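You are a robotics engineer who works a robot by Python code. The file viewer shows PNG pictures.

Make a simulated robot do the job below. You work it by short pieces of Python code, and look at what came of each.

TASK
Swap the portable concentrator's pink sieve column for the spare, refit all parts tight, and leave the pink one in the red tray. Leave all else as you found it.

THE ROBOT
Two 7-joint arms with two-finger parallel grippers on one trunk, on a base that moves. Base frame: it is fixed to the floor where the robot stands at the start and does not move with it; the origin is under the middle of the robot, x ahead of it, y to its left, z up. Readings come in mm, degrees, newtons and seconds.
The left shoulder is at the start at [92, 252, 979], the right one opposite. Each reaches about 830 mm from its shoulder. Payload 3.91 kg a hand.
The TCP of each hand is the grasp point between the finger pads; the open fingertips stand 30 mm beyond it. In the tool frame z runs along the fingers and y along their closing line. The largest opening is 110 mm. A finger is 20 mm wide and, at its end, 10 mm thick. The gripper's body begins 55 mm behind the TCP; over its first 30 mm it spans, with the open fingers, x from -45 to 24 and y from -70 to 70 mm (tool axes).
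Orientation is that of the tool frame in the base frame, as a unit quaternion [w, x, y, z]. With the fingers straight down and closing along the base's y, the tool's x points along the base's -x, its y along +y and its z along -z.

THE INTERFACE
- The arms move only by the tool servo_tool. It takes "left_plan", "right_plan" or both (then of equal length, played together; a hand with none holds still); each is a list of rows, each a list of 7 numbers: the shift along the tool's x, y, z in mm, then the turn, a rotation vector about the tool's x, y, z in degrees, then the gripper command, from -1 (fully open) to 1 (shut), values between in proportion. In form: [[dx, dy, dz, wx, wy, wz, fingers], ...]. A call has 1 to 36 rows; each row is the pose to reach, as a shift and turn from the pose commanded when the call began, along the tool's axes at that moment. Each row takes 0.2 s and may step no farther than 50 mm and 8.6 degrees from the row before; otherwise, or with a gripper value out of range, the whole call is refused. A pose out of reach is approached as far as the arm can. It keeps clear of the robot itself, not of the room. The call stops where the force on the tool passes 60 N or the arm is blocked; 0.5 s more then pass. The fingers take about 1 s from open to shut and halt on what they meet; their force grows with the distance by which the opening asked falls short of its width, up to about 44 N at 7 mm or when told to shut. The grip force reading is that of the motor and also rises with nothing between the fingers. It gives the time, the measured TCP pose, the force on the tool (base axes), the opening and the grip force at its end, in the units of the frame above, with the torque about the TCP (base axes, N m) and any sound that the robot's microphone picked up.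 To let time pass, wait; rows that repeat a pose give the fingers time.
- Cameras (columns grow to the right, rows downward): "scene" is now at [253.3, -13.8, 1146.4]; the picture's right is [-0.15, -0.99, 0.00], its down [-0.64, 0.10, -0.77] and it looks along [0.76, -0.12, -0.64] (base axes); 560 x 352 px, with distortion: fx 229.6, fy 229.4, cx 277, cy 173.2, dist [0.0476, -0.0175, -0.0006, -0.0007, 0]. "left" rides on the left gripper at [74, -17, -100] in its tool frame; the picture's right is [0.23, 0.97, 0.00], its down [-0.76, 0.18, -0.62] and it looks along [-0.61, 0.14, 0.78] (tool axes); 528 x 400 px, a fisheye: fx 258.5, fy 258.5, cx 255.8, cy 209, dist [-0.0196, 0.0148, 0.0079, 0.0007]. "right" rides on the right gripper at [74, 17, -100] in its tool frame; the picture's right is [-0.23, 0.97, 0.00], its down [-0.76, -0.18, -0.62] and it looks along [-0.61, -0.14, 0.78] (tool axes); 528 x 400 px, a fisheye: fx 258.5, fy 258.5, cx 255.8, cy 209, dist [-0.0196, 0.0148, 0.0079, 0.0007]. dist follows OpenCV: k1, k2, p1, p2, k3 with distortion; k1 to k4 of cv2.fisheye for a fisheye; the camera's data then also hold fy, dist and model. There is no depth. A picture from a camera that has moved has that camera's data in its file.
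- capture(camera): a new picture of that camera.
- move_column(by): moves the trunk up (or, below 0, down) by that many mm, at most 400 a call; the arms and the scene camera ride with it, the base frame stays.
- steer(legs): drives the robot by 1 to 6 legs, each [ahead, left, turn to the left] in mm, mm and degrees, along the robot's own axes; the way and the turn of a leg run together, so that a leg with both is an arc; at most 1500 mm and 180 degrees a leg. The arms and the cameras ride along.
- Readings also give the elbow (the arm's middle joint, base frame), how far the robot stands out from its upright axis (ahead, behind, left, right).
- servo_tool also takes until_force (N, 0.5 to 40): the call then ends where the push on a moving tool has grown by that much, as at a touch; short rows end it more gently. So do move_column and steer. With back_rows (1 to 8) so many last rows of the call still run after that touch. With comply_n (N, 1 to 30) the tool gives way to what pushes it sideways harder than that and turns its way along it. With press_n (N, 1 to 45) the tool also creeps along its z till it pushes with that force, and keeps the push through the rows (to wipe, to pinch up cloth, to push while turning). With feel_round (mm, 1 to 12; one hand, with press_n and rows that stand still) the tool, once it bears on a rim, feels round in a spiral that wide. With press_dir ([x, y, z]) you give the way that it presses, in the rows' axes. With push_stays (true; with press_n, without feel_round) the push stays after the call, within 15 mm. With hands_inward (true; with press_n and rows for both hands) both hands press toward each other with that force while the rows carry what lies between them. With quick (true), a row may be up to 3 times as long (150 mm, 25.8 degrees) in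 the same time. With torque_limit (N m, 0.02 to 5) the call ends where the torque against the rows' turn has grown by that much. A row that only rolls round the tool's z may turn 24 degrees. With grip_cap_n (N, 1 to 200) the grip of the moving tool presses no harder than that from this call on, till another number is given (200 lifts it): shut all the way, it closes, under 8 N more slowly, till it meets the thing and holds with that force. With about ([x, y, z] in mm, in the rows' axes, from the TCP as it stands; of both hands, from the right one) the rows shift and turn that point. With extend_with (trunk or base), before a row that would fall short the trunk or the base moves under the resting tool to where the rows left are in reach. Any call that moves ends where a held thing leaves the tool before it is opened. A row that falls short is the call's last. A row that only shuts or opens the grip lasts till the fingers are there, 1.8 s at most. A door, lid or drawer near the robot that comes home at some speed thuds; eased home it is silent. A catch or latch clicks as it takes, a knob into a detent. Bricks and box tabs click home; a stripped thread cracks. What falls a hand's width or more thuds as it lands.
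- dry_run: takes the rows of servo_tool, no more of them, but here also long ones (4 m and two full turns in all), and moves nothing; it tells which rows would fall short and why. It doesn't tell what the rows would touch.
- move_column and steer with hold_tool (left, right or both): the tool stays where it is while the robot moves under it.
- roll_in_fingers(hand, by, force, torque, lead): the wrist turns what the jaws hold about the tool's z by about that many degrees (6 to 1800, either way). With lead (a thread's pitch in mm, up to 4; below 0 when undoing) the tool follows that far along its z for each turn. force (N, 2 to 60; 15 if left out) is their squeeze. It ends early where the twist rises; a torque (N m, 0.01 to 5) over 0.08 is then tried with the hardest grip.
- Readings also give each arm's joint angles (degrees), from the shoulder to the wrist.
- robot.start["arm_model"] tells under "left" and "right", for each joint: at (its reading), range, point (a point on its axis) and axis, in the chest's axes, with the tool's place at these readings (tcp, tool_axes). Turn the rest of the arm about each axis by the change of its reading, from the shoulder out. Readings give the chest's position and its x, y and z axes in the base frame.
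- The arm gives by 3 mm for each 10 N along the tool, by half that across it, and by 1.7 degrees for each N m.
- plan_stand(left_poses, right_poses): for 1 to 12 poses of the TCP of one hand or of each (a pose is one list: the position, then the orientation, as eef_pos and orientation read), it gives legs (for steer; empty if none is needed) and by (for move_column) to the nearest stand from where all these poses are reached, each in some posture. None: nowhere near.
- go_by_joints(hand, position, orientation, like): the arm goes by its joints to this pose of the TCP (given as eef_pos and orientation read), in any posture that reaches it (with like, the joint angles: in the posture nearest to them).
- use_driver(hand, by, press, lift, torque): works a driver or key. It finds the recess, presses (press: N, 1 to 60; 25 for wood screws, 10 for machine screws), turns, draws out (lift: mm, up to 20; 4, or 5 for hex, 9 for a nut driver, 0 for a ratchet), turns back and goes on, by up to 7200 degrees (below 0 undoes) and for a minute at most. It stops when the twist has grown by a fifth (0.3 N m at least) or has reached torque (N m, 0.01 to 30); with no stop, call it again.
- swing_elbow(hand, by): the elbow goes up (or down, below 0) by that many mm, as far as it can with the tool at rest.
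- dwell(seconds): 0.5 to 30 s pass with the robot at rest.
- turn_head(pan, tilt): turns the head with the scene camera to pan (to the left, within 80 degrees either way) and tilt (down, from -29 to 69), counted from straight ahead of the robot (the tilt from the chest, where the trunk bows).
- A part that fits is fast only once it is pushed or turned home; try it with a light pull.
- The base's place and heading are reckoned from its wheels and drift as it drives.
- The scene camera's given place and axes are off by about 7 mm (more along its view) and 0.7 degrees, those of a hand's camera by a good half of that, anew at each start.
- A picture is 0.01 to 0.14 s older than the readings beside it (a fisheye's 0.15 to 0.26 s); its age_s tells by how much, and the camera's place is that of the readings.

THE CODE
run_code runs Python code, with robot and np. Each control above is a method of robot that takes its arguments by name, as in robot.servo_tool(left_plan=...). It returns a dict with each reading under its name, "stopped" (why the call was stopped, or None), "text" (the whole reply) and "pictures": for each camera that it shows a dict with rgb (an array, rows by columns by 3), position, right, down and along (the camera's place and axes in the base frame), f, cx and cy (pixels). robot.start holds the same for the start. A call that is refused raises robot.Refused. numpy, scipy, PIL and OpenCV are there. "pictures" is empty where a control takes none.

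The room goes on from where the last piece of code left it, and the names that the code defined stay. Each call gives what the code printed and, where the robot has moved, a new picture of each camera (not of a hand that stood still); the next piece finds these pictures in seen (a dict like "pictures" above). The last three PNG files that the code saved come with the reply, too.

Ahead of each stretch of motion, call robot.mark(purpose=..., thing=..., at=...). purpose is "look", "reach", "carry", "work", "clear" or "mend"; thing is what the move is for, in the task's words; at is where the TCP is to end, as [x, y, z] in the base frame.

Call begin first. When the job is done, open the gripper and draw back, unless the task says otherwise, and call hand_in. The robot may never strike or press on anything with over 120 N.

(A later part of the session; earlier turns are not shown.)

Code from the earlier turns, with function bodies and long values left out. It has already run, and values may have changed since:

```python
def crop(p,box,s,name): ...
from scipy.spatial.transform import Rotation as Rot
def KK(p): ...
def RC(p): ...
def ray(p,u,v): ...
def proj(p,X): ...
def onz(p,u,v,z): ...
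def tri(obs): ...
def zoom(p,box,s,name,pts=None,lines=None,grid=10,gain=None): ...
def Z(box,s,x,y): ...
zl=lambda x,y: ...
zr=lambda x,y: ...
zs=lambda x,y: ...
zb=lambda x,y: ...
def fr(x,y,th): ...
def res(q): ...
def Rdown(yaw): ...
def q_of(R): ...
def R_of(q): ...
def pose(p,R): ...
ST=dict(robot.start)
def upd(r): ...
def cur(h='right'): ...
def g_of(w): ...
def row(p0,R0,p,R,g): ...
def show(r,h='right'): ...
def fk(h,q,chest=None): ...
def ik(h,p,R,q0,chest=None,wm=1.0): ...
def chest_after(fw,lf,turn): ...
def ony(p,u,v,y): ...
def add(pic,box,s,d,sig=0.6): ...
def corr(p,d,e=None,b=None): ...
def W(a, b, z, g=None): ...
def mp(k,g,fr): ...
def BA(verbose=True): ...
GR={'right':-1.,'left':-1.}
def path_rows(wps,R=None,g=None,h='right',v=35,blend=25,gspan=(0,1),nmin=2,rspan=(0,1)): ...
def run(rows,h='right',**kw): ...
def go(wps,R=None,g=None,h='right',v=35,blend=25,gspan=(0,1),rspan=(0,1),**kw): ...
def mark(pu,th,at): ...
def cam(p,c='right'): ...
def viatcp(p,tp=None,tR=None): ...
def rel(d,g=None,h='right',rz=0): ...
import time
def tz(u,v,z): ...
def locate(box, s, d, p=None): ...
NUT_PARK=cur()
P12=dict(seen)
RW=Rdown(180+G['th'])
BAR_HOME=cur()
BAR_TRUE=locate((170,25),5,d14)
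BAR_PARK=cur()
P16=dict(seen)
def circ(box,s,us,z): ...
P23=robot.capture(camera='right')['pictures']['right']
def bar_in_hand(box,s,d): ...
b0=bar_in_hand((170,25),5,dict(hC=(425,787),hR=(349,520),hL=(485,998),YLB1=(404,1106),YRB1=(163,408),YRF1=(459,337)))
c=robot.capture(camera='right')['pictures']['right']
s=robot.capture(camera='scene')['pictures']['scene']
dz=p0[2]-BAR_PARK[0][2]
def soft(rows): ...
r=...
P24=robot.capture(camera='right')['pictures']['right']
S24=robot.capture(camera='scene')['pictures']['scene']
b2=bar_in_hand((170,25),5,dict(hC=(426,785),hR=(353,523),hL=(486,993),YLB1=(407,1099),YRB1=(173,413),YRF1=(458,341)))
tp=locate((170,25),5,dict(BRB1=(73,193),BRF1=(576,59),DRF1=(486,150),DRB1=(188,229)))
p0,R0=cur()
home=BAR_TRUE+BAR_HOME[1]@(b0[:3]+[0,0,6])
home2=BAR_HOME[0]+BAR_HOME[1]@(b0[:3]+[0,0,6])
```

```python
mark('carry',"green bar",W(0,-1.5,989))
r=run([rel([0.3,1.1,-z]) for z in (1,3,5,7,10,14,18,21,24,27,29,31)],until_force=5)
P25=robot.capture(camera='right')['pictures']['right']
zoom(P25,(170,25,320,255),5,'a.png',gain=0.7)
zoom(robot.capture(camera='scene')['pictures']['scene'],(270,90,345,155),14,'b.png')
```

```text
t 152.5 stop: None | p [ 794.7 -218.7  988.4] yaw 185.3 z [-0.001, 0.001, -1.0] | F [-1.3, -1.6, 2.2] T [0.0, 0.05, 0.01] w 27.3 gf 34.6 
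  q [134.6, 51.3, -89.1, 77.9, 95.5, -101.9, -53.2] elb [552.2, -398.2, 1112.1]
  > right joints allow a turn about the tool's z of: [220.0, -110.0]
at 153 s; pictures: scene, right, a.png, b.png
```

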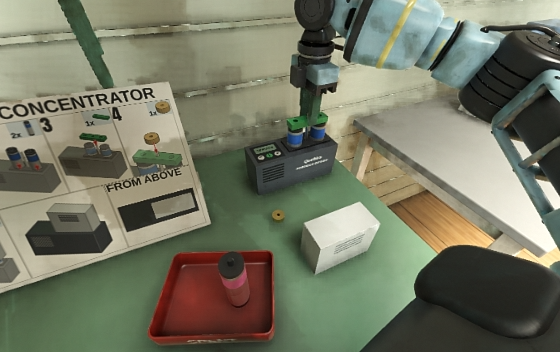

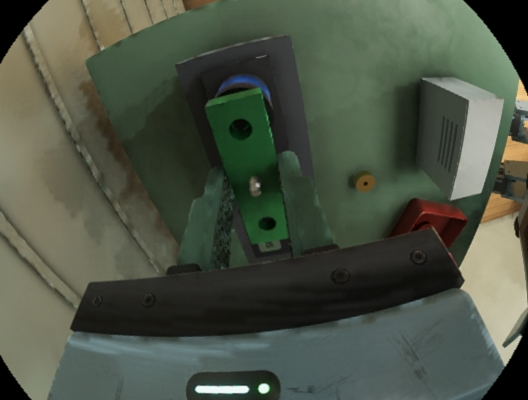

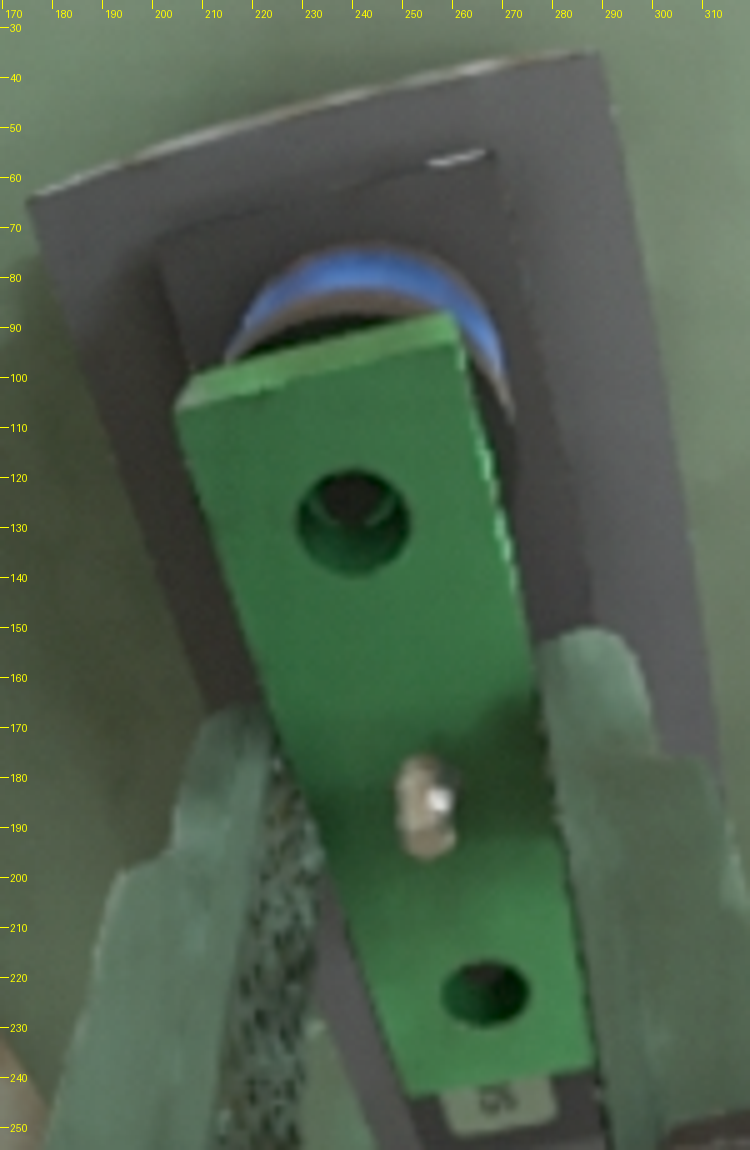

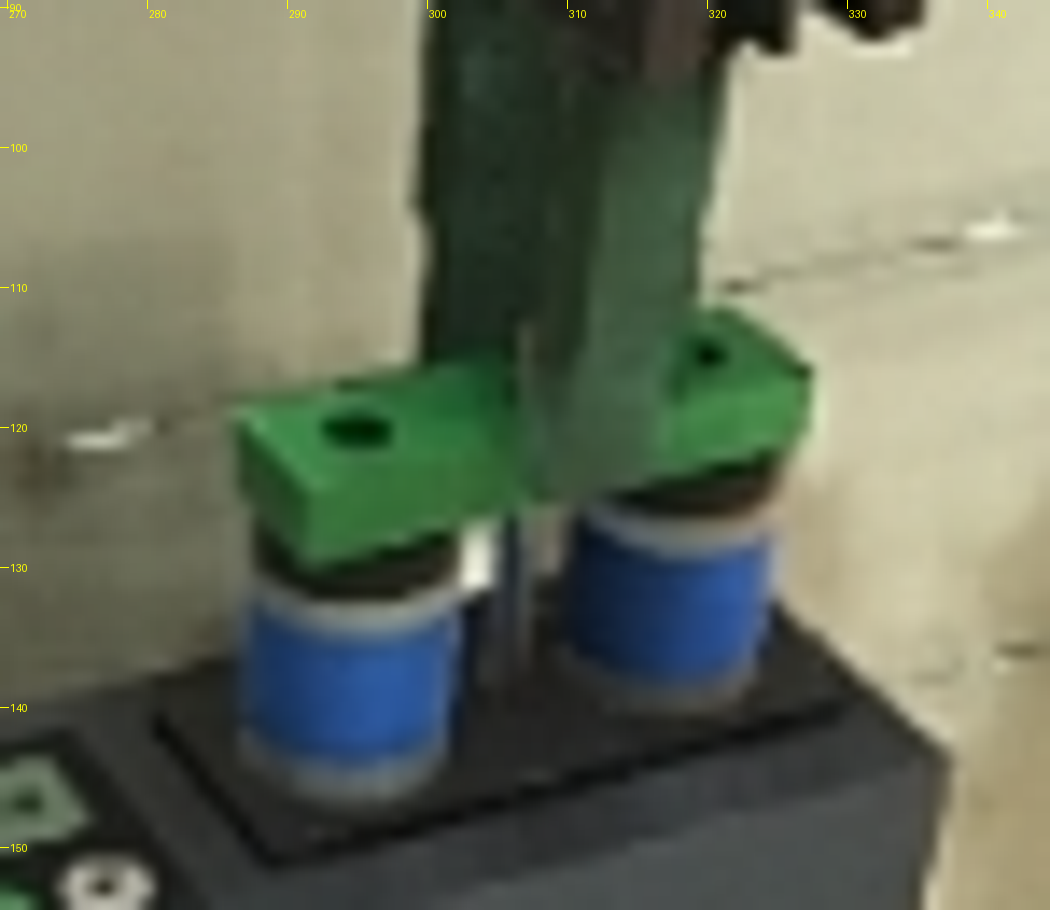

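```python
mark('work',"green bar",W(0,-1.5,988))
r=run([rel([-0.2,-0.3,-z]) for z in (2,4,5)],until_force=12)
p0,R0=cur()
mark('clear',"green bar",p0+[0,0,50])
r=run([rel([0,0,6]),rel([0,0,7],g_of(44))])
p0,R0=cur();NG=NUT_PARK[0]+[0,0,1.0]
mark('reach',"thumb nut",NG)
r=run(soft(path_rows([p0+[0,0,50],(NG[0]+10,NG[1]-10,1000),NG+[0,0,60],NG+[0,0,1.5]],RW,v=38,blend=40)))
P26=robot.capture(camera='right')['pictures']['right']
zoom(P26,(190,130,320,230),8,'a.png',gain=0.75);zoom(P12['right'],(190,130,320,230),8,'b.png',gain=0.75)
```

```text
t 153.3 stop: None | p [ 794.5 -218.8  988.4] yaw 185.3 z [0.003, 0.003, -1.0] | F [1.1, -1.7, 12.8] T [-0.06, 0.01, -0.02] w 27.3 gf 34.8 
  q [134.4, 51.5, -88.9, 78.0, 95.4, -101.7, -53.2] elb [552.2, -397.8, 1110.7]
  > right joints allow a turn about the tool's z of: [220.0, -120.0]
t 154.1 stop: None | p [ 795.5 -219.   990.2] yaw 185.3 z [0.003, 0.003, -1.0] | F [0.0, 0.1, 0.8] T [-0.02, -0.01, 0.01] w 44.3 gf 0.1 
  q [134.5, 51.5, -88.7, 78.0, 95.3, -101.9, -53.2] elb [547.9, -398.1, 1111.3]
  > right joints allow a turn about the tool's z of: [220.0, -110.0]
t 156.9 stop: None | p [ 660.8 -100.   835.2] yaw 185.4 z [-0.003, -0.0, -1.0] | F [0.2, -0.7, 0.3] T [0.0, -0.01, -0.01] w 44.3 gf 0.1 
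  q [121.0, 50.1, -95.2, 111.5, 87.2, -84.5, -18.9] elb [560.7, -391.1, 1057.8]
  > right joints allow a turn about the tool's z of: [190.0, -150.0]
at 157 s; pictures: scene, right, a.png, b.png
```

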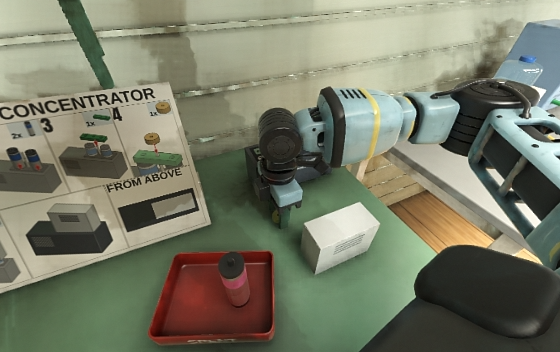

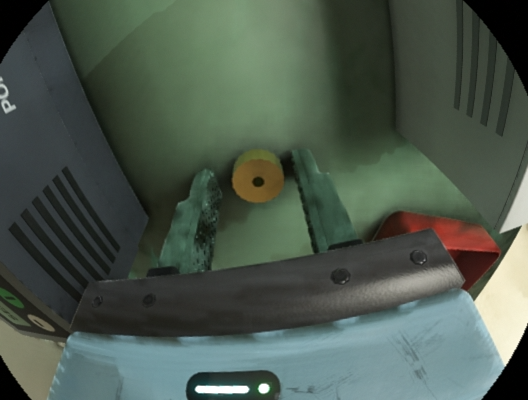

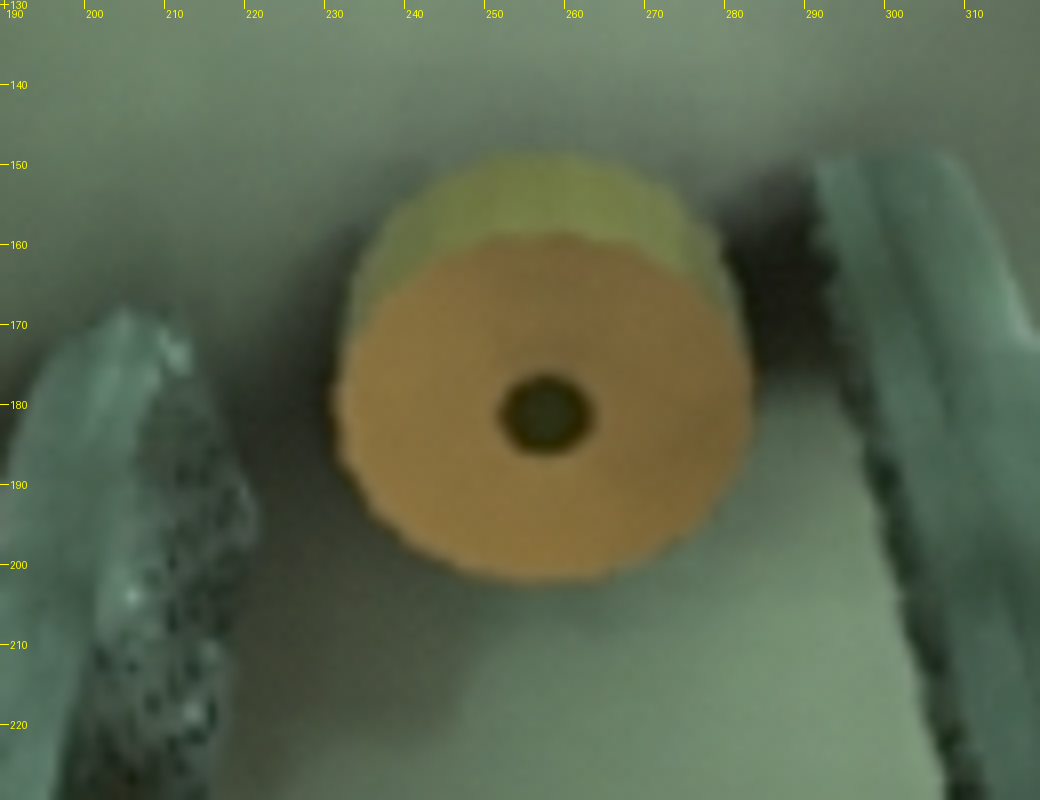

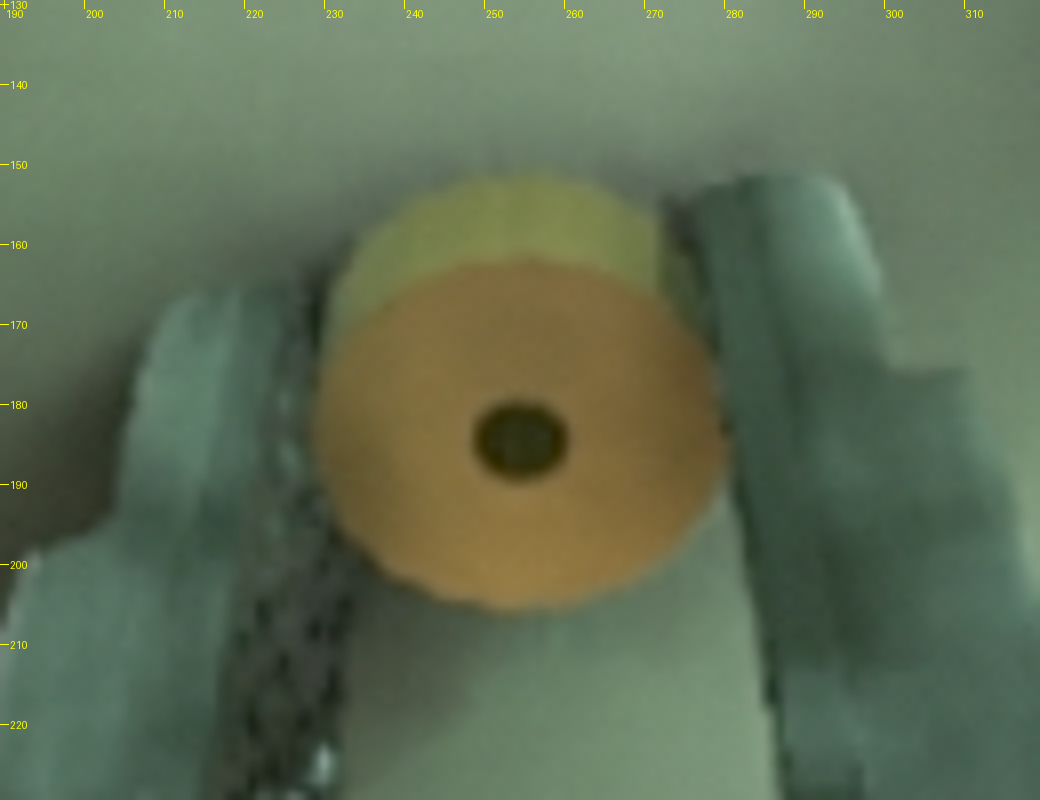

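```python
n0=tz(*Z((190,130),8,521,440),18.4);n1=tz(*Z((190,130),8,546,415),20.6);print(n0,n1)
dx=float(np.clip(n1[0]-n0[0],-2,2))
r=run([[dx,n1[1],0.5,0,0,0,g_of(37)],[dx,n1[1],0.5,0,0,0,1]],grip_cap_n=25)
p0,R0=cur();dzn=p0[2]-NUT_PARK[0][2]
if r['stopped'] is None and 25<r['right_gripper_width']<30:
    H=W(0,0,999+dzn+19)
    mark('carry',"thumb nut",W(0,0,1005))
    r=run(soft(path_rows([p0+[0,0,150],(735,-165,1045),H+[0,0,25],H],RW,v=36,blend=40)))
P27=robot.capture(camera='right')['pictures']['right'];S27=robot.capture(camera='scene')['pictures']['scene']
zoom(P27,(170,25,320,240),6,'a.png',gain=0.7)
zoom(S27,(270,85,345,160),13,'b.png')
```

```text
[ 0.23  0.01 18.4 ] [ 0.37  1.78 20.6 ]
t 158.2 stop: None | p [658.3 -99.5 835.9] yaw 185.4 z [-0.001, 0.001, -1.0] | F [0.4, 0.5, -0.2] T [0.0, -0.02, 0.01] w 27.4 gf 22.3 
  q [120.9, 50.3, -95.1, 112.1, 87.1, -84.5, -18.4] elb [563.6, -390.1, 1054.5]
  > right joints allow a turn about the tool's z of: [190.0, -150.0]
t 161.1 stop: None | p [ 795.5 -218.6 1017.8] yaw 185.3 z [-0.0, 0.003, -1.0] | F [-1.4, -0.2, -1.2] T [0.01, -0.04, 0.02] w 27.4 gf 21.6 
  q [137.1, 50.3, -88.2, 75.8, 96.3, -105.2, -53.8] elb [551.7, -395.5, 1123.7]
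  > right joints allow a turn about the tool's z of: [220.0, -110.0]
at 161 s; pictures: scene, right, a.png, b.png
```

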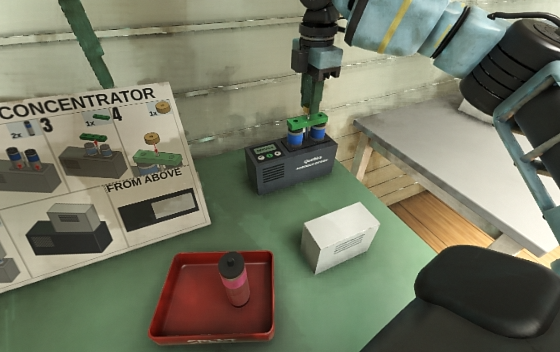

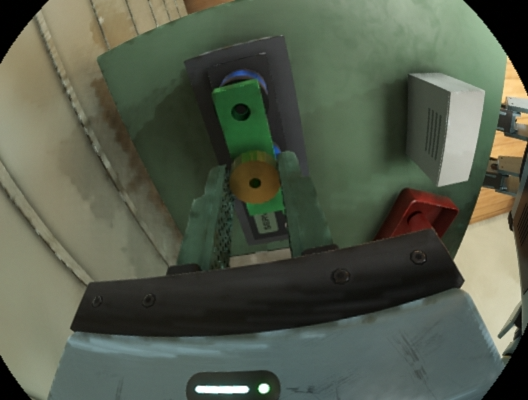

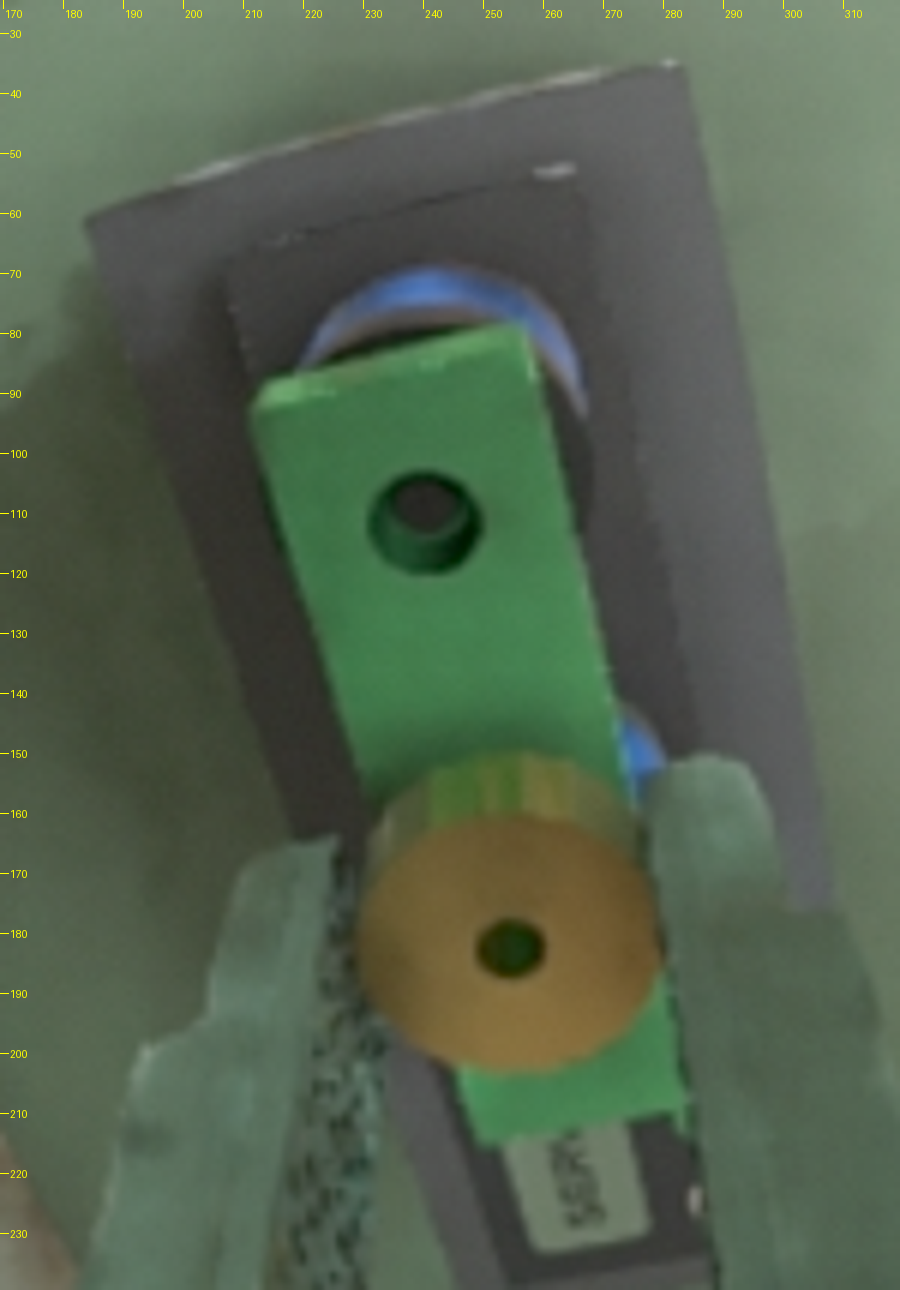

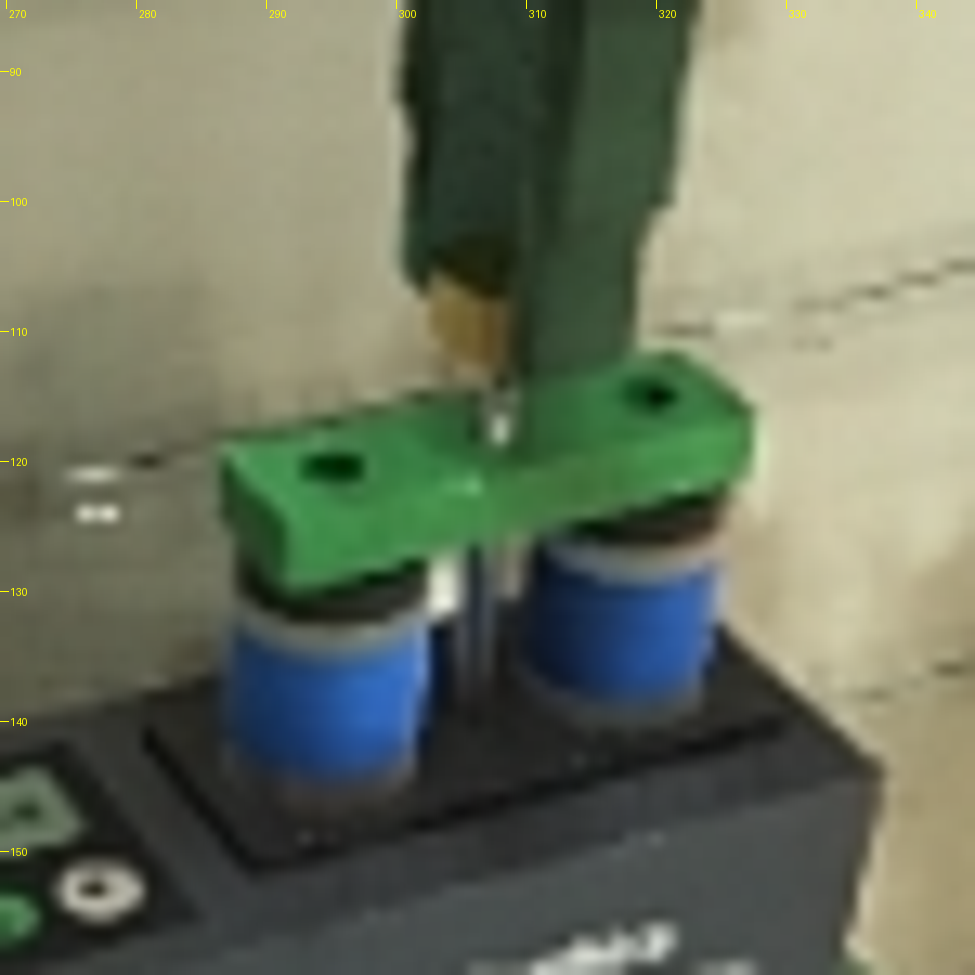

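```python
tp=locate((170,25),6,dict(BRB1=(81,221),BRF1=(686,60),DRF1=(580,168),hR=(425,523),YRB1=(248,412),YRF1=(531,340),YLB1=(478,1148)))
p0,R0=cur()
for z in (19.5,20.3,21):
    n=tz(*Z((170,25),6,510,948),z);print(n,'to move',W(0,0,977)-(tp+R0@(n+[0,0,15])))
print(bar_in_hand((170,25),6,dict(hR=(425,523),YRB1=(248,412),YRF1=(531,340),YLB1=(478,1148))))
```

```text
true-reading [-1.5  -0.71 -0.11  0.16  0.05  0.11] true TCP [ 794.   -219.31 1017.69] rms px 0.34
[ 0.78  0.08 19.5 ] to move [ 0.75  1.82 -6.19]
[ 0.27 -0.03 20.3 ] to move [ 0.69  1.3  -5.39]
[-0.17 -0.13 21.  ] to move [ 0.63  0.85 -4.69]
bar in tool [-1.06 -1.14 53.09  0.38] rms 0.18
[-1.06 -1.14 53.09  0.38]
at 161 s; pictures: none, as the robot has not moved
```

```python
mark('carry',"thumb nut",W(0,0,1005))
r=run([[-1.0,-0.6,z,0,0,0,1] for z in (1,3,5,7,9,11,13,14.5,16,17.5)],until_force=4)
P28=robot.capture(camera='right')['pictures']['right']
zoom(P28,(170,25,320,240),6,'a.png',gain=0.7)
zoom(robot.capture(camera='scene')['pictures']['scene'],(270,85,345,160),13,'b.png')
```

```text
t 163.3 stop: stopped in row 9 (right hand): the force on the tool changed by as much as was asked; the commanded pose now lies on the row's line, as far along as the tool got | p [ 795.1 -218.3 1005.6] yaw 185.3 z [-0.004, -0.002, -1.0] | F [-1.5, -3.1, -0.3] T [-0.06, 0.02, 0.01] w 27.3 gf 21.4 
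  q [135.9, 50.5, -88.2, 76.4, 95.8, -104.2, -53.5] elb [553.6, -391.4, 1119.5]
  > right joints allow a turn about the tool's z of: [220.0, -110.0]
  > stopped in row 9 (right hand): the force on the tool changed by as much as was asked; the commanded pose now lies on the row's line, as far along as the tool got
at 163 s; pictures: scene, right, a.png, b.png
```

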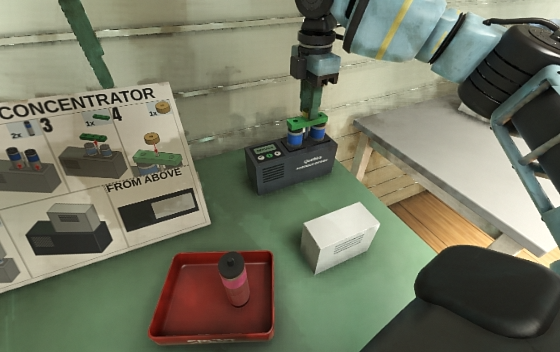

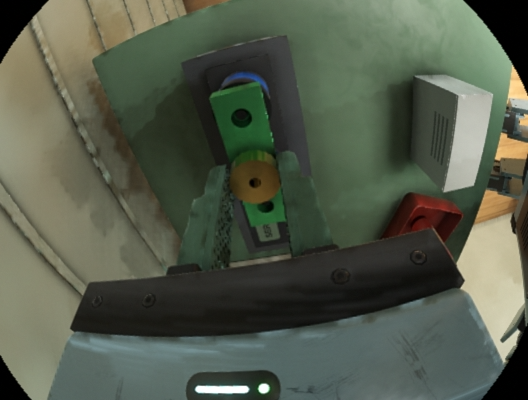

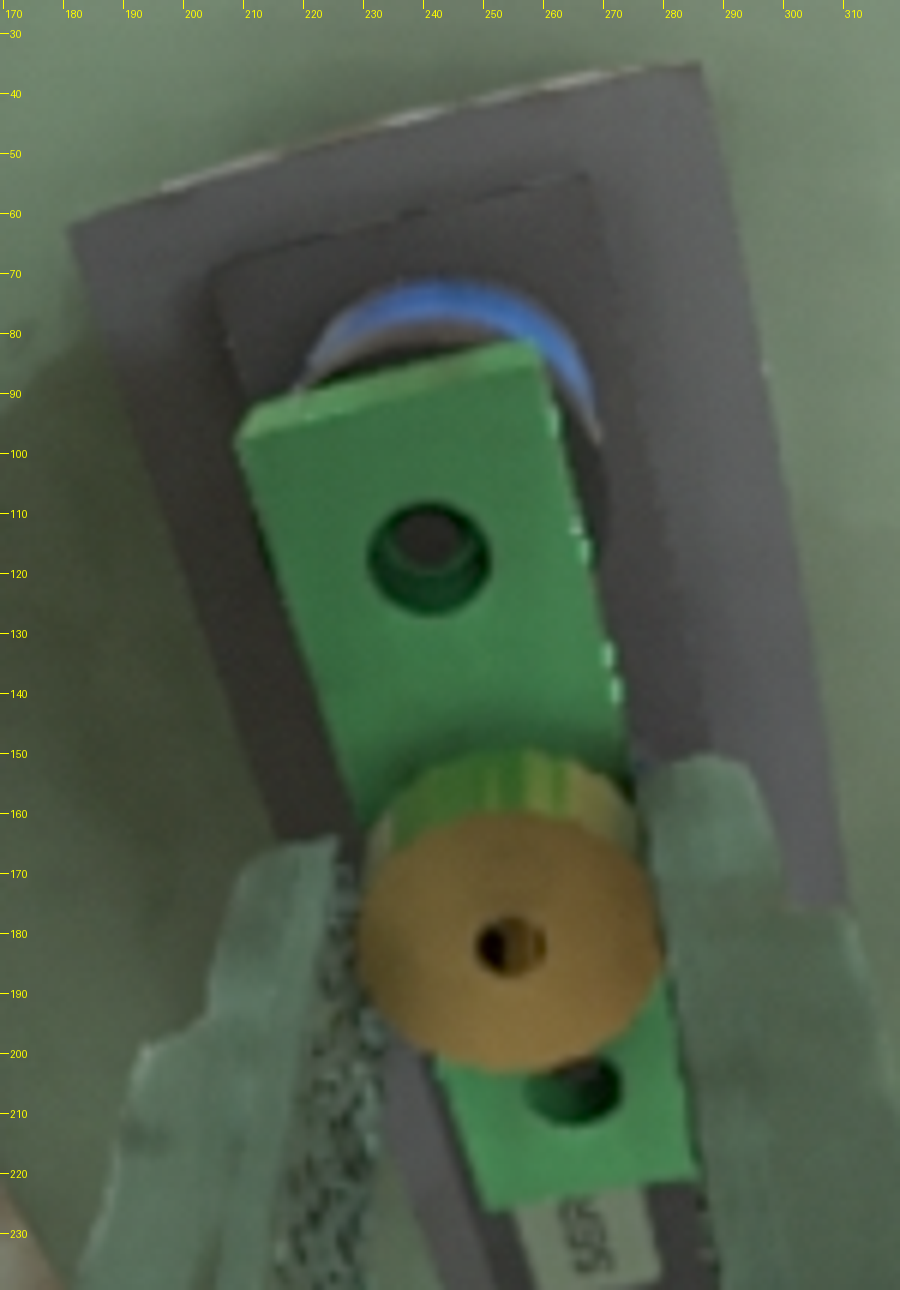

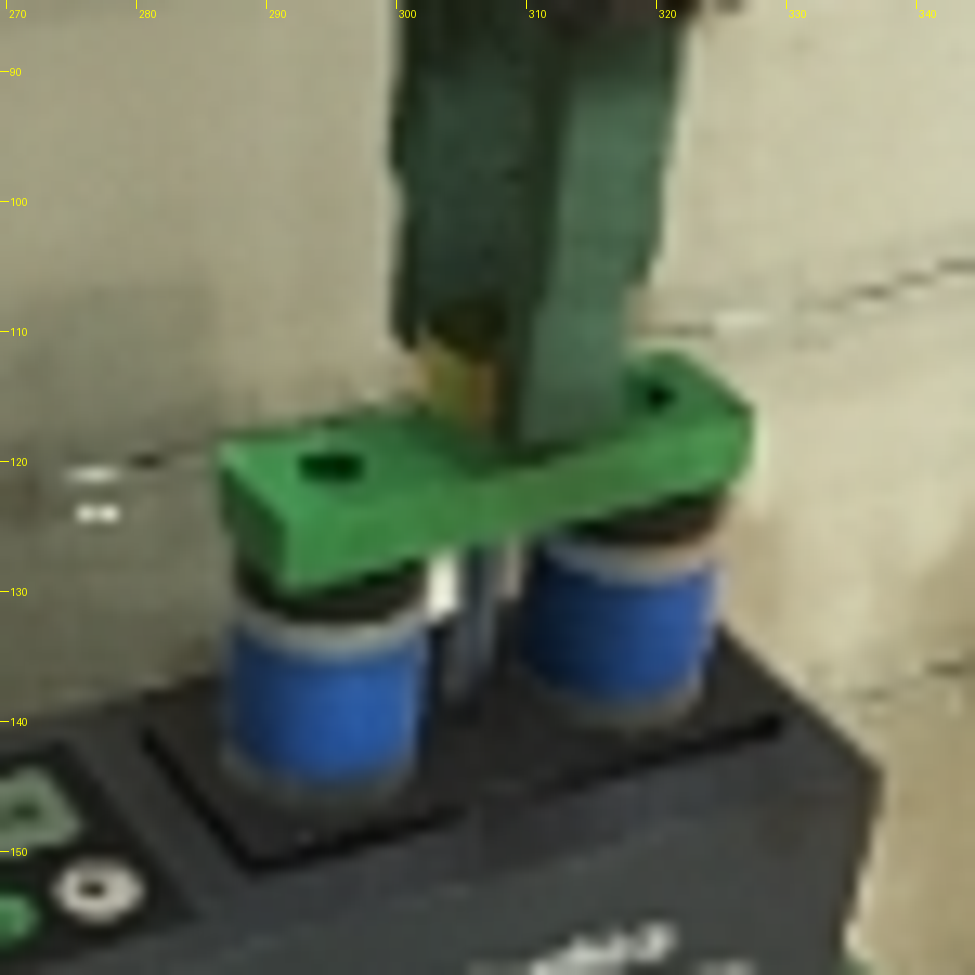

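```python
mark('work',"thumb nut",W(0,0,1001))
r=run([rel([-0.3,-0.6,-0.8])])
r=upd(robot.roll_in_fingers(hand='right',by=1800,force=15,lead=1.0,torque=0.3));show(r)
P29=robot.capture(camera='right')['pictures']['right']
zoom(P29,(170,25,320,240),6,'a.png',gain=0.7)
zoom(robot.capture(camera='scene')['pictures']['scene'],(270,85,345,160),13,'b.png')
```

```text
t 163.7 stop: None | p [ 795.  -218.3 1005.6] yaw 185.3 z [-0.0, 0.003, -1.0] | F [2.6, -4.2, 2.8] T [-0.06, 0.04, 0.02] w 27.3 gf 22.0 
  q [135.9, 50.6, -88.2, 76.6, 95.7, -104.1, -53.5] elb [553.6, -391.4, 1119.5]
  > right joints allow a turn about the tool's z of: [220.0, -110.0]
t 224.7 stop: None | p [ 794.6 -218.8 1004.6] yaw 319.0 z [-0.016, 0.001, -1.0] | F [-0.2, 0.0, -0.2] T [0.0, 0.0, 0.02] w 43.0 gf 0.0 
  q [135.7, 50.1, -88.4, 75.6, 96.2, -104.4, 172.4] elb [554.4, -393.8, 1118.5]
  > left_mean force: [-0.15, 0.13, -0.03]
  > right_mean force: [-0.16, -0.09, 0.14]
  > fingers rolled: 874.0
  > strokes: 13
at 225 s; pictures: scene, right, a.png, b.png
```

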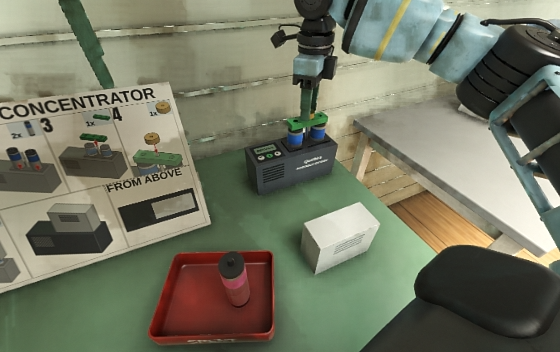

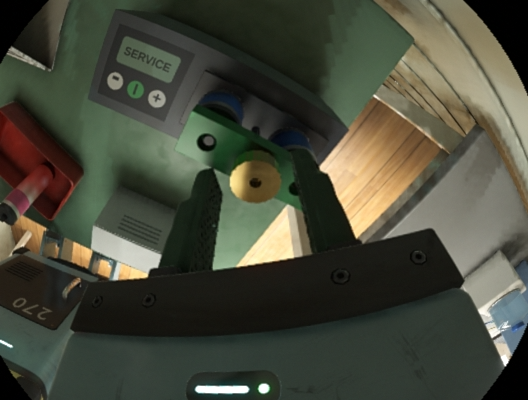

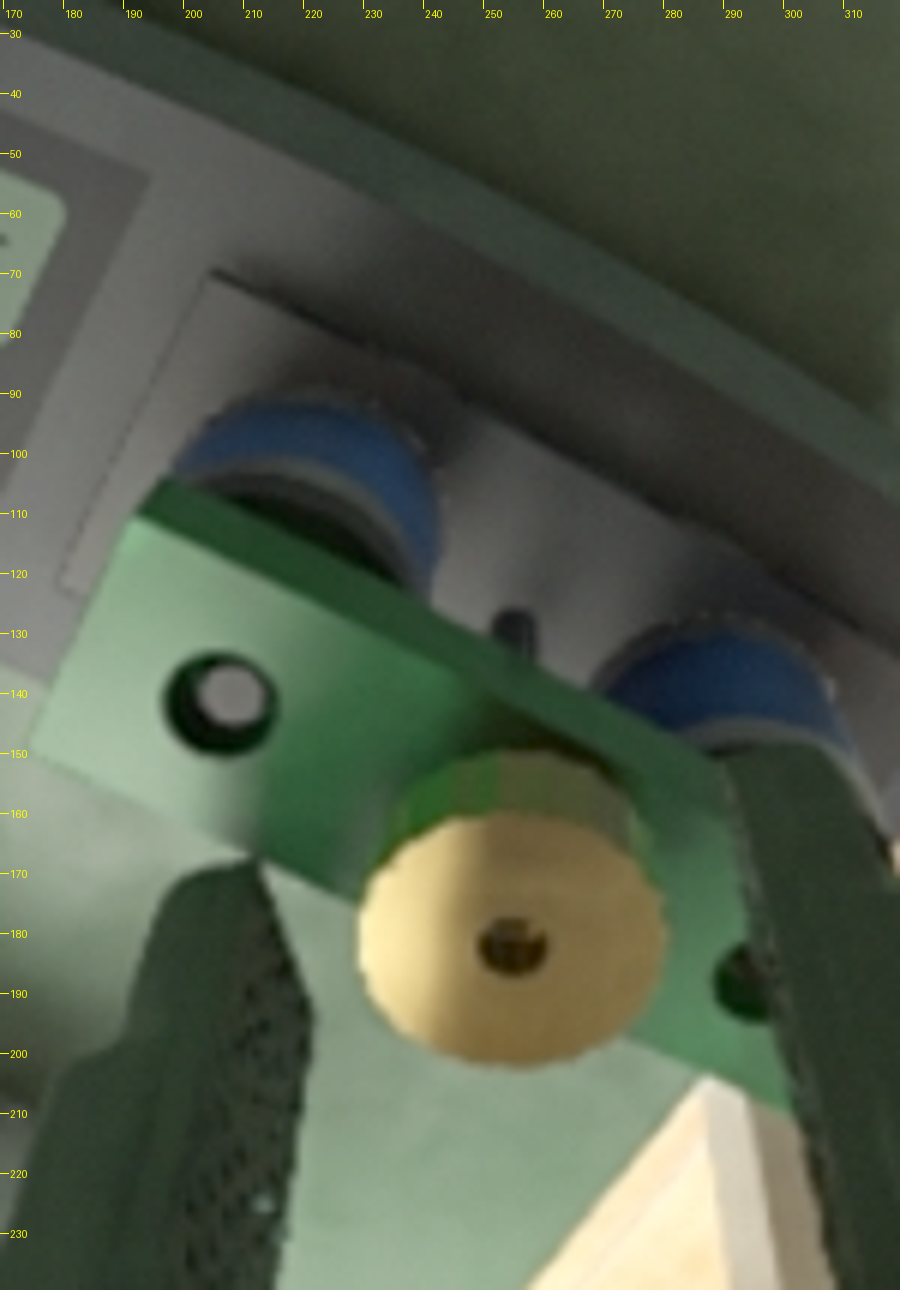

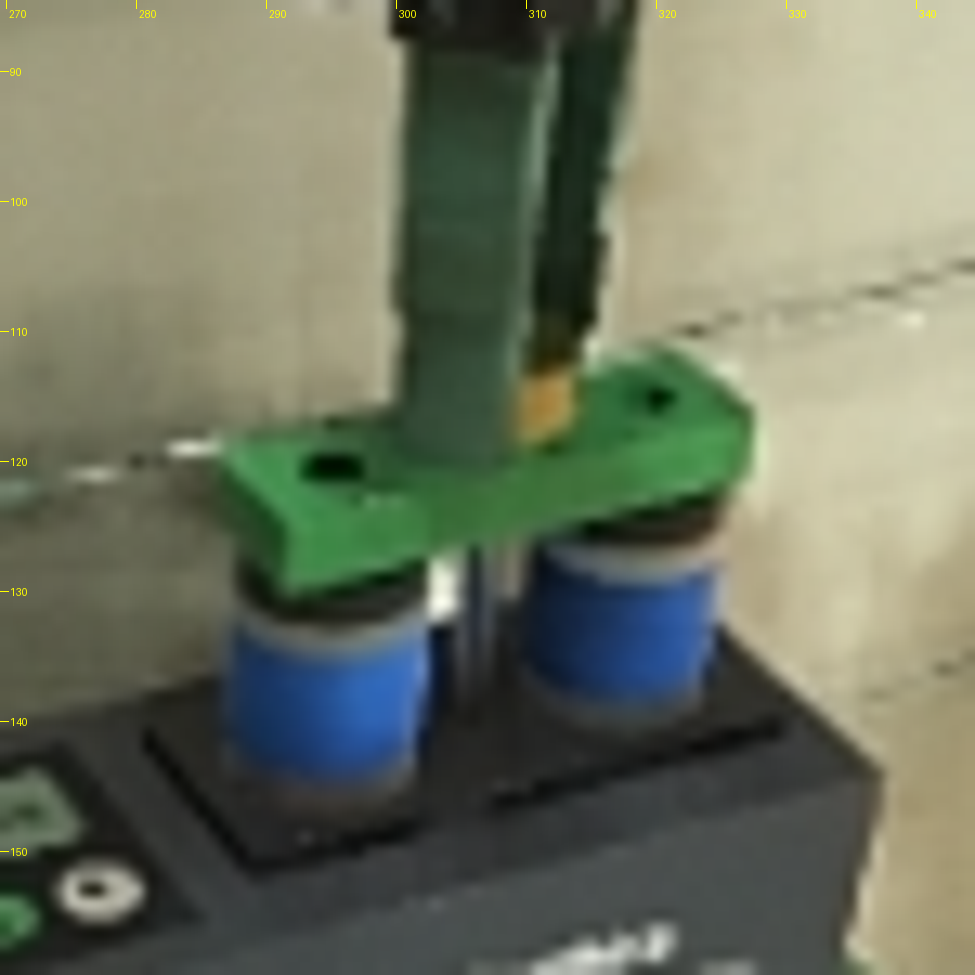

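```python
print(r['text'])
tp=locate((170,25),6,dict(hL=(221,704),YLB1=(133,514),YLB0=(164,477),YLF1=(27,747),DLB1=(206,277),DLF1=(57,588)))
p0,R0=cur()
for zn in (981,982,983,984,985): print(zn,tp+R0@tz(*Z((170,25),6,513,947),tp[2]-zn)-W(0,0,zn),tz(*Z((170,25),6,513,947),tp[2]-zn))
```

```text
time_s: 224.7
left_eef_pos: [620.6, 153.4, 1168.7]
left_orientation: [-0.001, -0.131, 0.991, 0.0]
left_ft_force: [0.2, -1.2, -0.5]
left_mean force: [-0.15, 0.13, -0.03]
left_torque: [0.03, -0.01, 0.04]
left_gripper_width: 110.1
left_finger_force: 0.1
left_joint angles: [148.8, 6.2, -76.5, 64.4, 108.8, -115.2, 65.7]
left_elbow: [426.1, 347.1, 1219.0]
right_eef_pos: [794.6, -218.8, 1004.6]
right_orientation: [-0.004, 0.91, 0.415, -0.007]
right_ft_force: [-0.2, 0.0, -0.2]
right_mean force: [-0.16, -0.09, 0.14]
right_torque: [0.0, 0.0, 0.02]
right_gripper_width: 43.0
right_finger_force: 0.0
right_joint angles: [135.7, 50.1, -88.4, 75.6, 96.2, -104.4, 172.4]
right_elbow: [554.4, -393.8, 1118.5]
trunk travel left (down, up): [-326.0, 188.0]
robot x, y, heading: [130.6, -0.5, 15.2]
stands out: [681.0, 311.0, 334.0, 553.0]
chest position: [191.3, 16.6, 1073.3]
chest axes: [[0.8176, 0.2186, -0.5327], [-0.2583, 0.9661, 0.0], [0.5146, 0.1376, 0.8463]]
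head pan, tilt: [-33.9, 41.9]
fingers rolled: 874.0
strokes: 13
true-reading [ 2.26  0.56  3.55  0.26 -0.1  -0.06] true TCP [ 796.86 -218.24 1008.15] rms px 0.27
981 [-1.46 -2.59  0.05] [-4.   -0.69 27.15]
982 [-0.93 -2.2   0.04] [-3.37 -0.55 26.15]
983 [-0.39 -1.82  0.03] [-2.74 -0.41 25.15]
984 [ 0.14 -1.44  0.03] [-2.11 -0.28 24.15]
985 [ 0.67 -1.05  0.02] [-1.48 -0.14 23.15]
at 225 s; pictures: none, as the robot has not moved
```

```python
GR['right']=g_of(43)
def roll_rows(a,dz=0,step=23.5,g=None):
    n=int(np.ceil(abs(a)/step));return [[0,0,dz*(i+1)/n,0,0,a*(i+1)/n,GR['right'] if g is None else g] for i in range(n)]
rows=roll_rows(-300)
print(robot.dry_run(right_plan=rows)['text'])
mark('work',"thumb nut",W(0,0,1001))
r=run(rows)
P30=robot.capture(camera='right')['pictures']['right']
zoom(P30,(80,30,350,240),5,'a.png',gain=0.7)
```

```text
every row is in reach
t 227.8 stop: None | p [ 795.8 -218.9 1005.3] yaw 259.6 z [-0.014, 0.001, -1.0] | F [-0.4, 0.2, -0.2] T [0.02, 0.01, 0.01] w 43.0 gf 0.0 
  q [132.0, 50.1, -82.4, 75.9, 93.1, -106.8, -127.8] elb [557.0, -392.8, 1106.4]
  > right joints allow a turn about the tool's z of: [300.0, -40.0]
at 228 s; pictures: scene, right, a.png
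```

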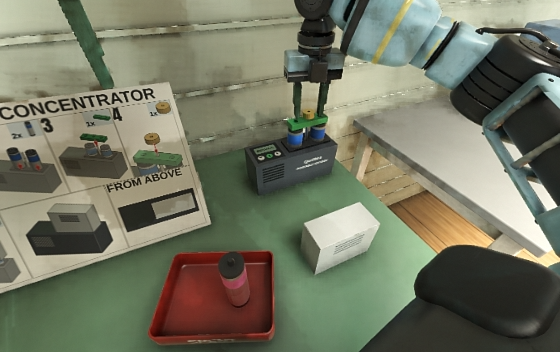

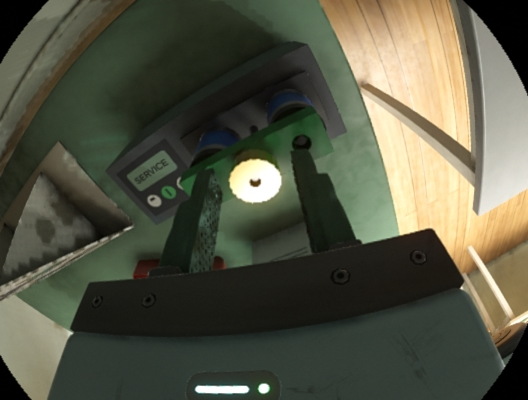

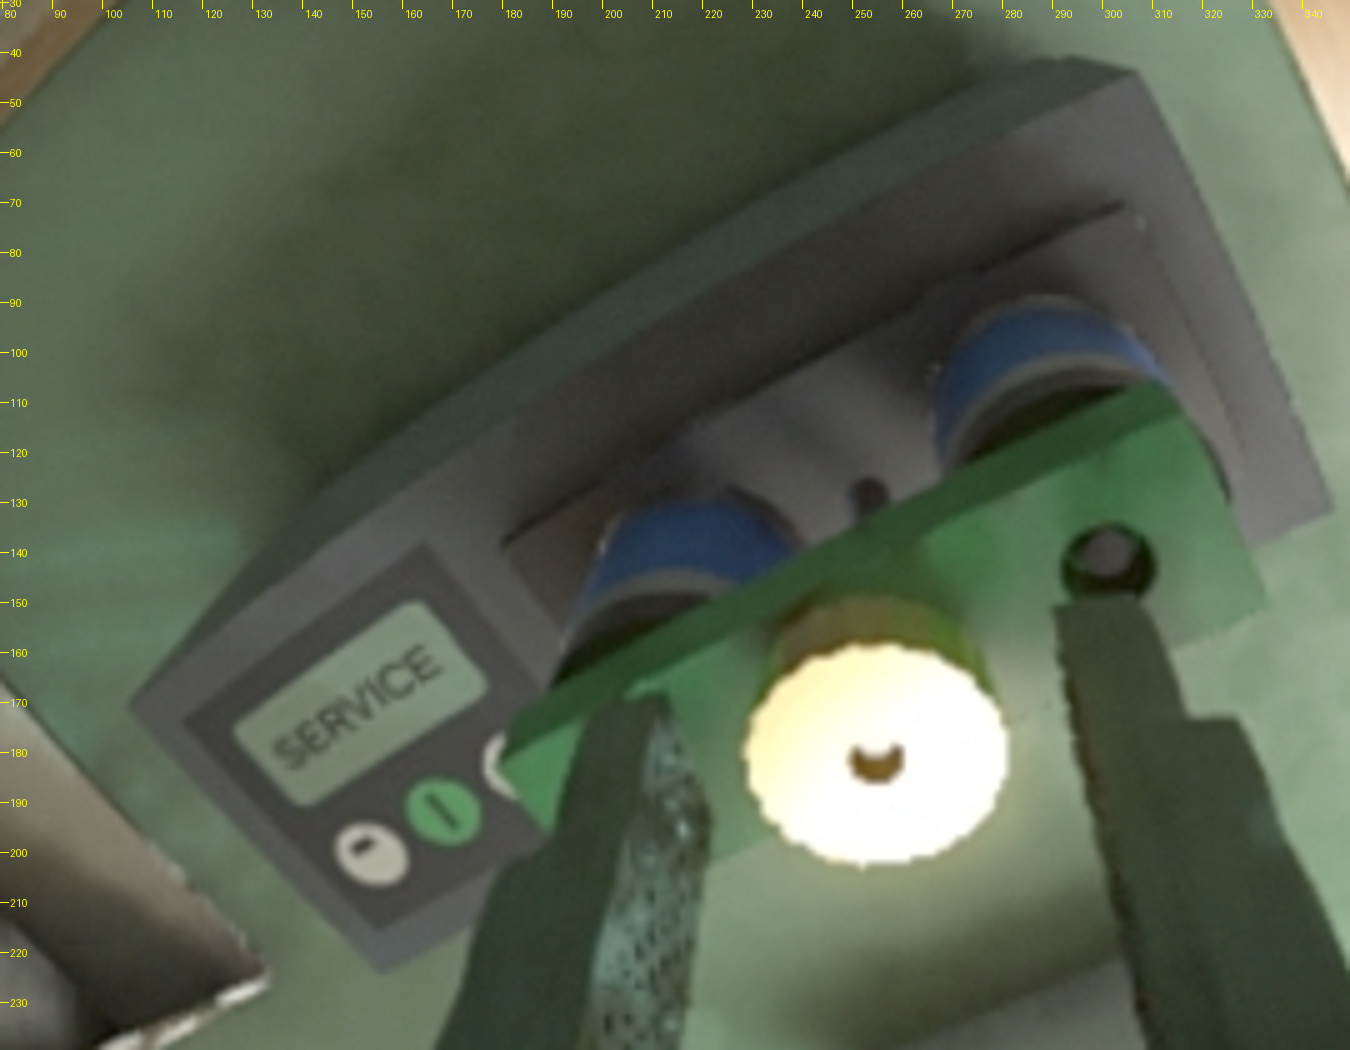

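```python
p0,R0=cur();n=tz(*Z((80,30),5,877,759),21.3);print(n)
def upright(R0):
    ax=np.cross(R0[:,2],[0,0,-1.]);return np.degrees(R0.T@ax)
w=upright(R0);piv=np.array([0,0,26.]);sh=piv-Rot.from_rotvec(w,degrees=True).apply(piv)+[0,0,2.0];print(w,sh)
a=[float(x) for x in np.r_[sh,w]]
r=run([a+[g_of(36)],a+[1]],grip_cap_n=25)
r=run(roll_rows(282,0.8,step=20),torque_limit=0.2)
```

```text
[ 0.34  0.22 21.3 ]
[ 0.07  0.8  -0.  ] [-0.36  0.03  2.  ]
t 229.0 stop: None | p [ 794.6 -217.8 1002.9] yaw 259.1 z [0.0, 0.002, -1.0] | F [0.1, 1.0, -0.1] T [-0.03, 0.01, -0.02] w 26.9 gf 25.0 
  q [131.8, 50.7, -82.3, 77.1, 92.7, -106.0, -127.0] elb [556.8, -394.2, 1107.6]
  > right joints allow a turn about the tool's z of: [300.0, -40.0]
t 232.4 stop: None | p [ 794.8 -220.  1002.3] yaw 337.2 z [-0.003, -0.002, -1.0] | F [0.3, -3.1, 2.7] T [-0.03, -0.01, 0.02] w 26.9 gf 25.1 
  q [133.7, 50.7, -85.7, 76.8, 94.3, -104.7, 154.9] elb [555.4, -391.8, 1112.5]
  > right joints allow a turn about the tool's z of: [10.0, -320.0]
at 232 s; pictures: scene, right
```

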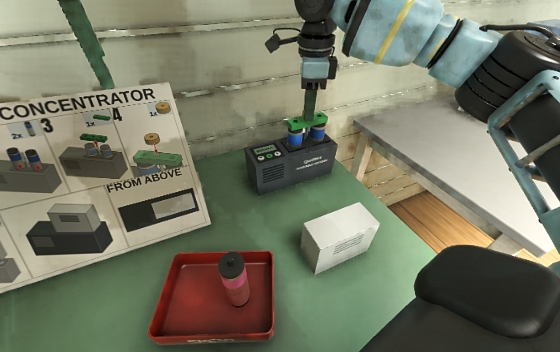

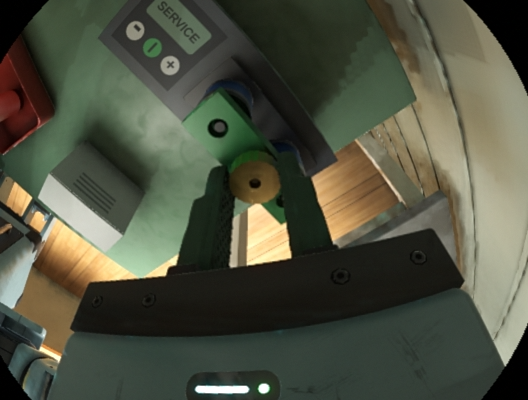

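```python
for i in range(2):
    back=-(ST['right_joint angles'][6]+128)
    rows=[[0,0,0,0,0,0,g_of(38)]]+roll_rows(back,g=g_of(38))+[[0,0,0,0,0,back,1]]
    r=run(rows,grip_cap_n=25)
    if r['stopped']: break
    r=run(roll_rows(282,0.8,step=15),torque_limit=0.2)
    if r['stopped']: break
P31=robot.capture(camera='right')['pictures']['right']
zoom(P31,(170,90,320,240),6,'a.png',gain=0.7)
zoom(robot.capture(camera='scene')['pictures']['scene'],(270,85,345,160),13,'b.png')
```

```text
t 236.8 stop: None | p [ 794.5 -219.4 1001.3] yaw 260.4 z [0.0, -0.0, -1.0] | F [0.8, 0.3, 1.1] T [0.05, -0.04, -0.02] w 26.9 gf 25.4 
  q [131.0, 50.6, -81.5, 76.9, 92.1, -106.2, -128.3] elb [556.8, -392.3, 1105.0]
  > right joints allow a turn about the tool's z of: [300.0, -40.0]
t 241.1 stop: stopped in row 19 (right hand): the torque grew by the amount asked; the commanded pose is now the measured one | p [ 795.6 -219.  1001.8] yaw 358.5 z [-0.001, 0.001, -1.0] | F [-0.8, -0.6, 0.3] T [0.0, -0.02, -0.09] w 26.7 gf 25.0 
  q [132.8, 50.8, -84.3, 77.0, 93.7, -105.0, 133.5] elb [554.1, -394.0, 1111.2]
  > right joints allow a turn about the tool's z of: [40.0, -300.0]
  > stopped in row 19 (right hand): the torque grew by the amount asked; the commanded pose is now the measured one
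at 241 s; pictures: scene, right, a.png, b.png
```

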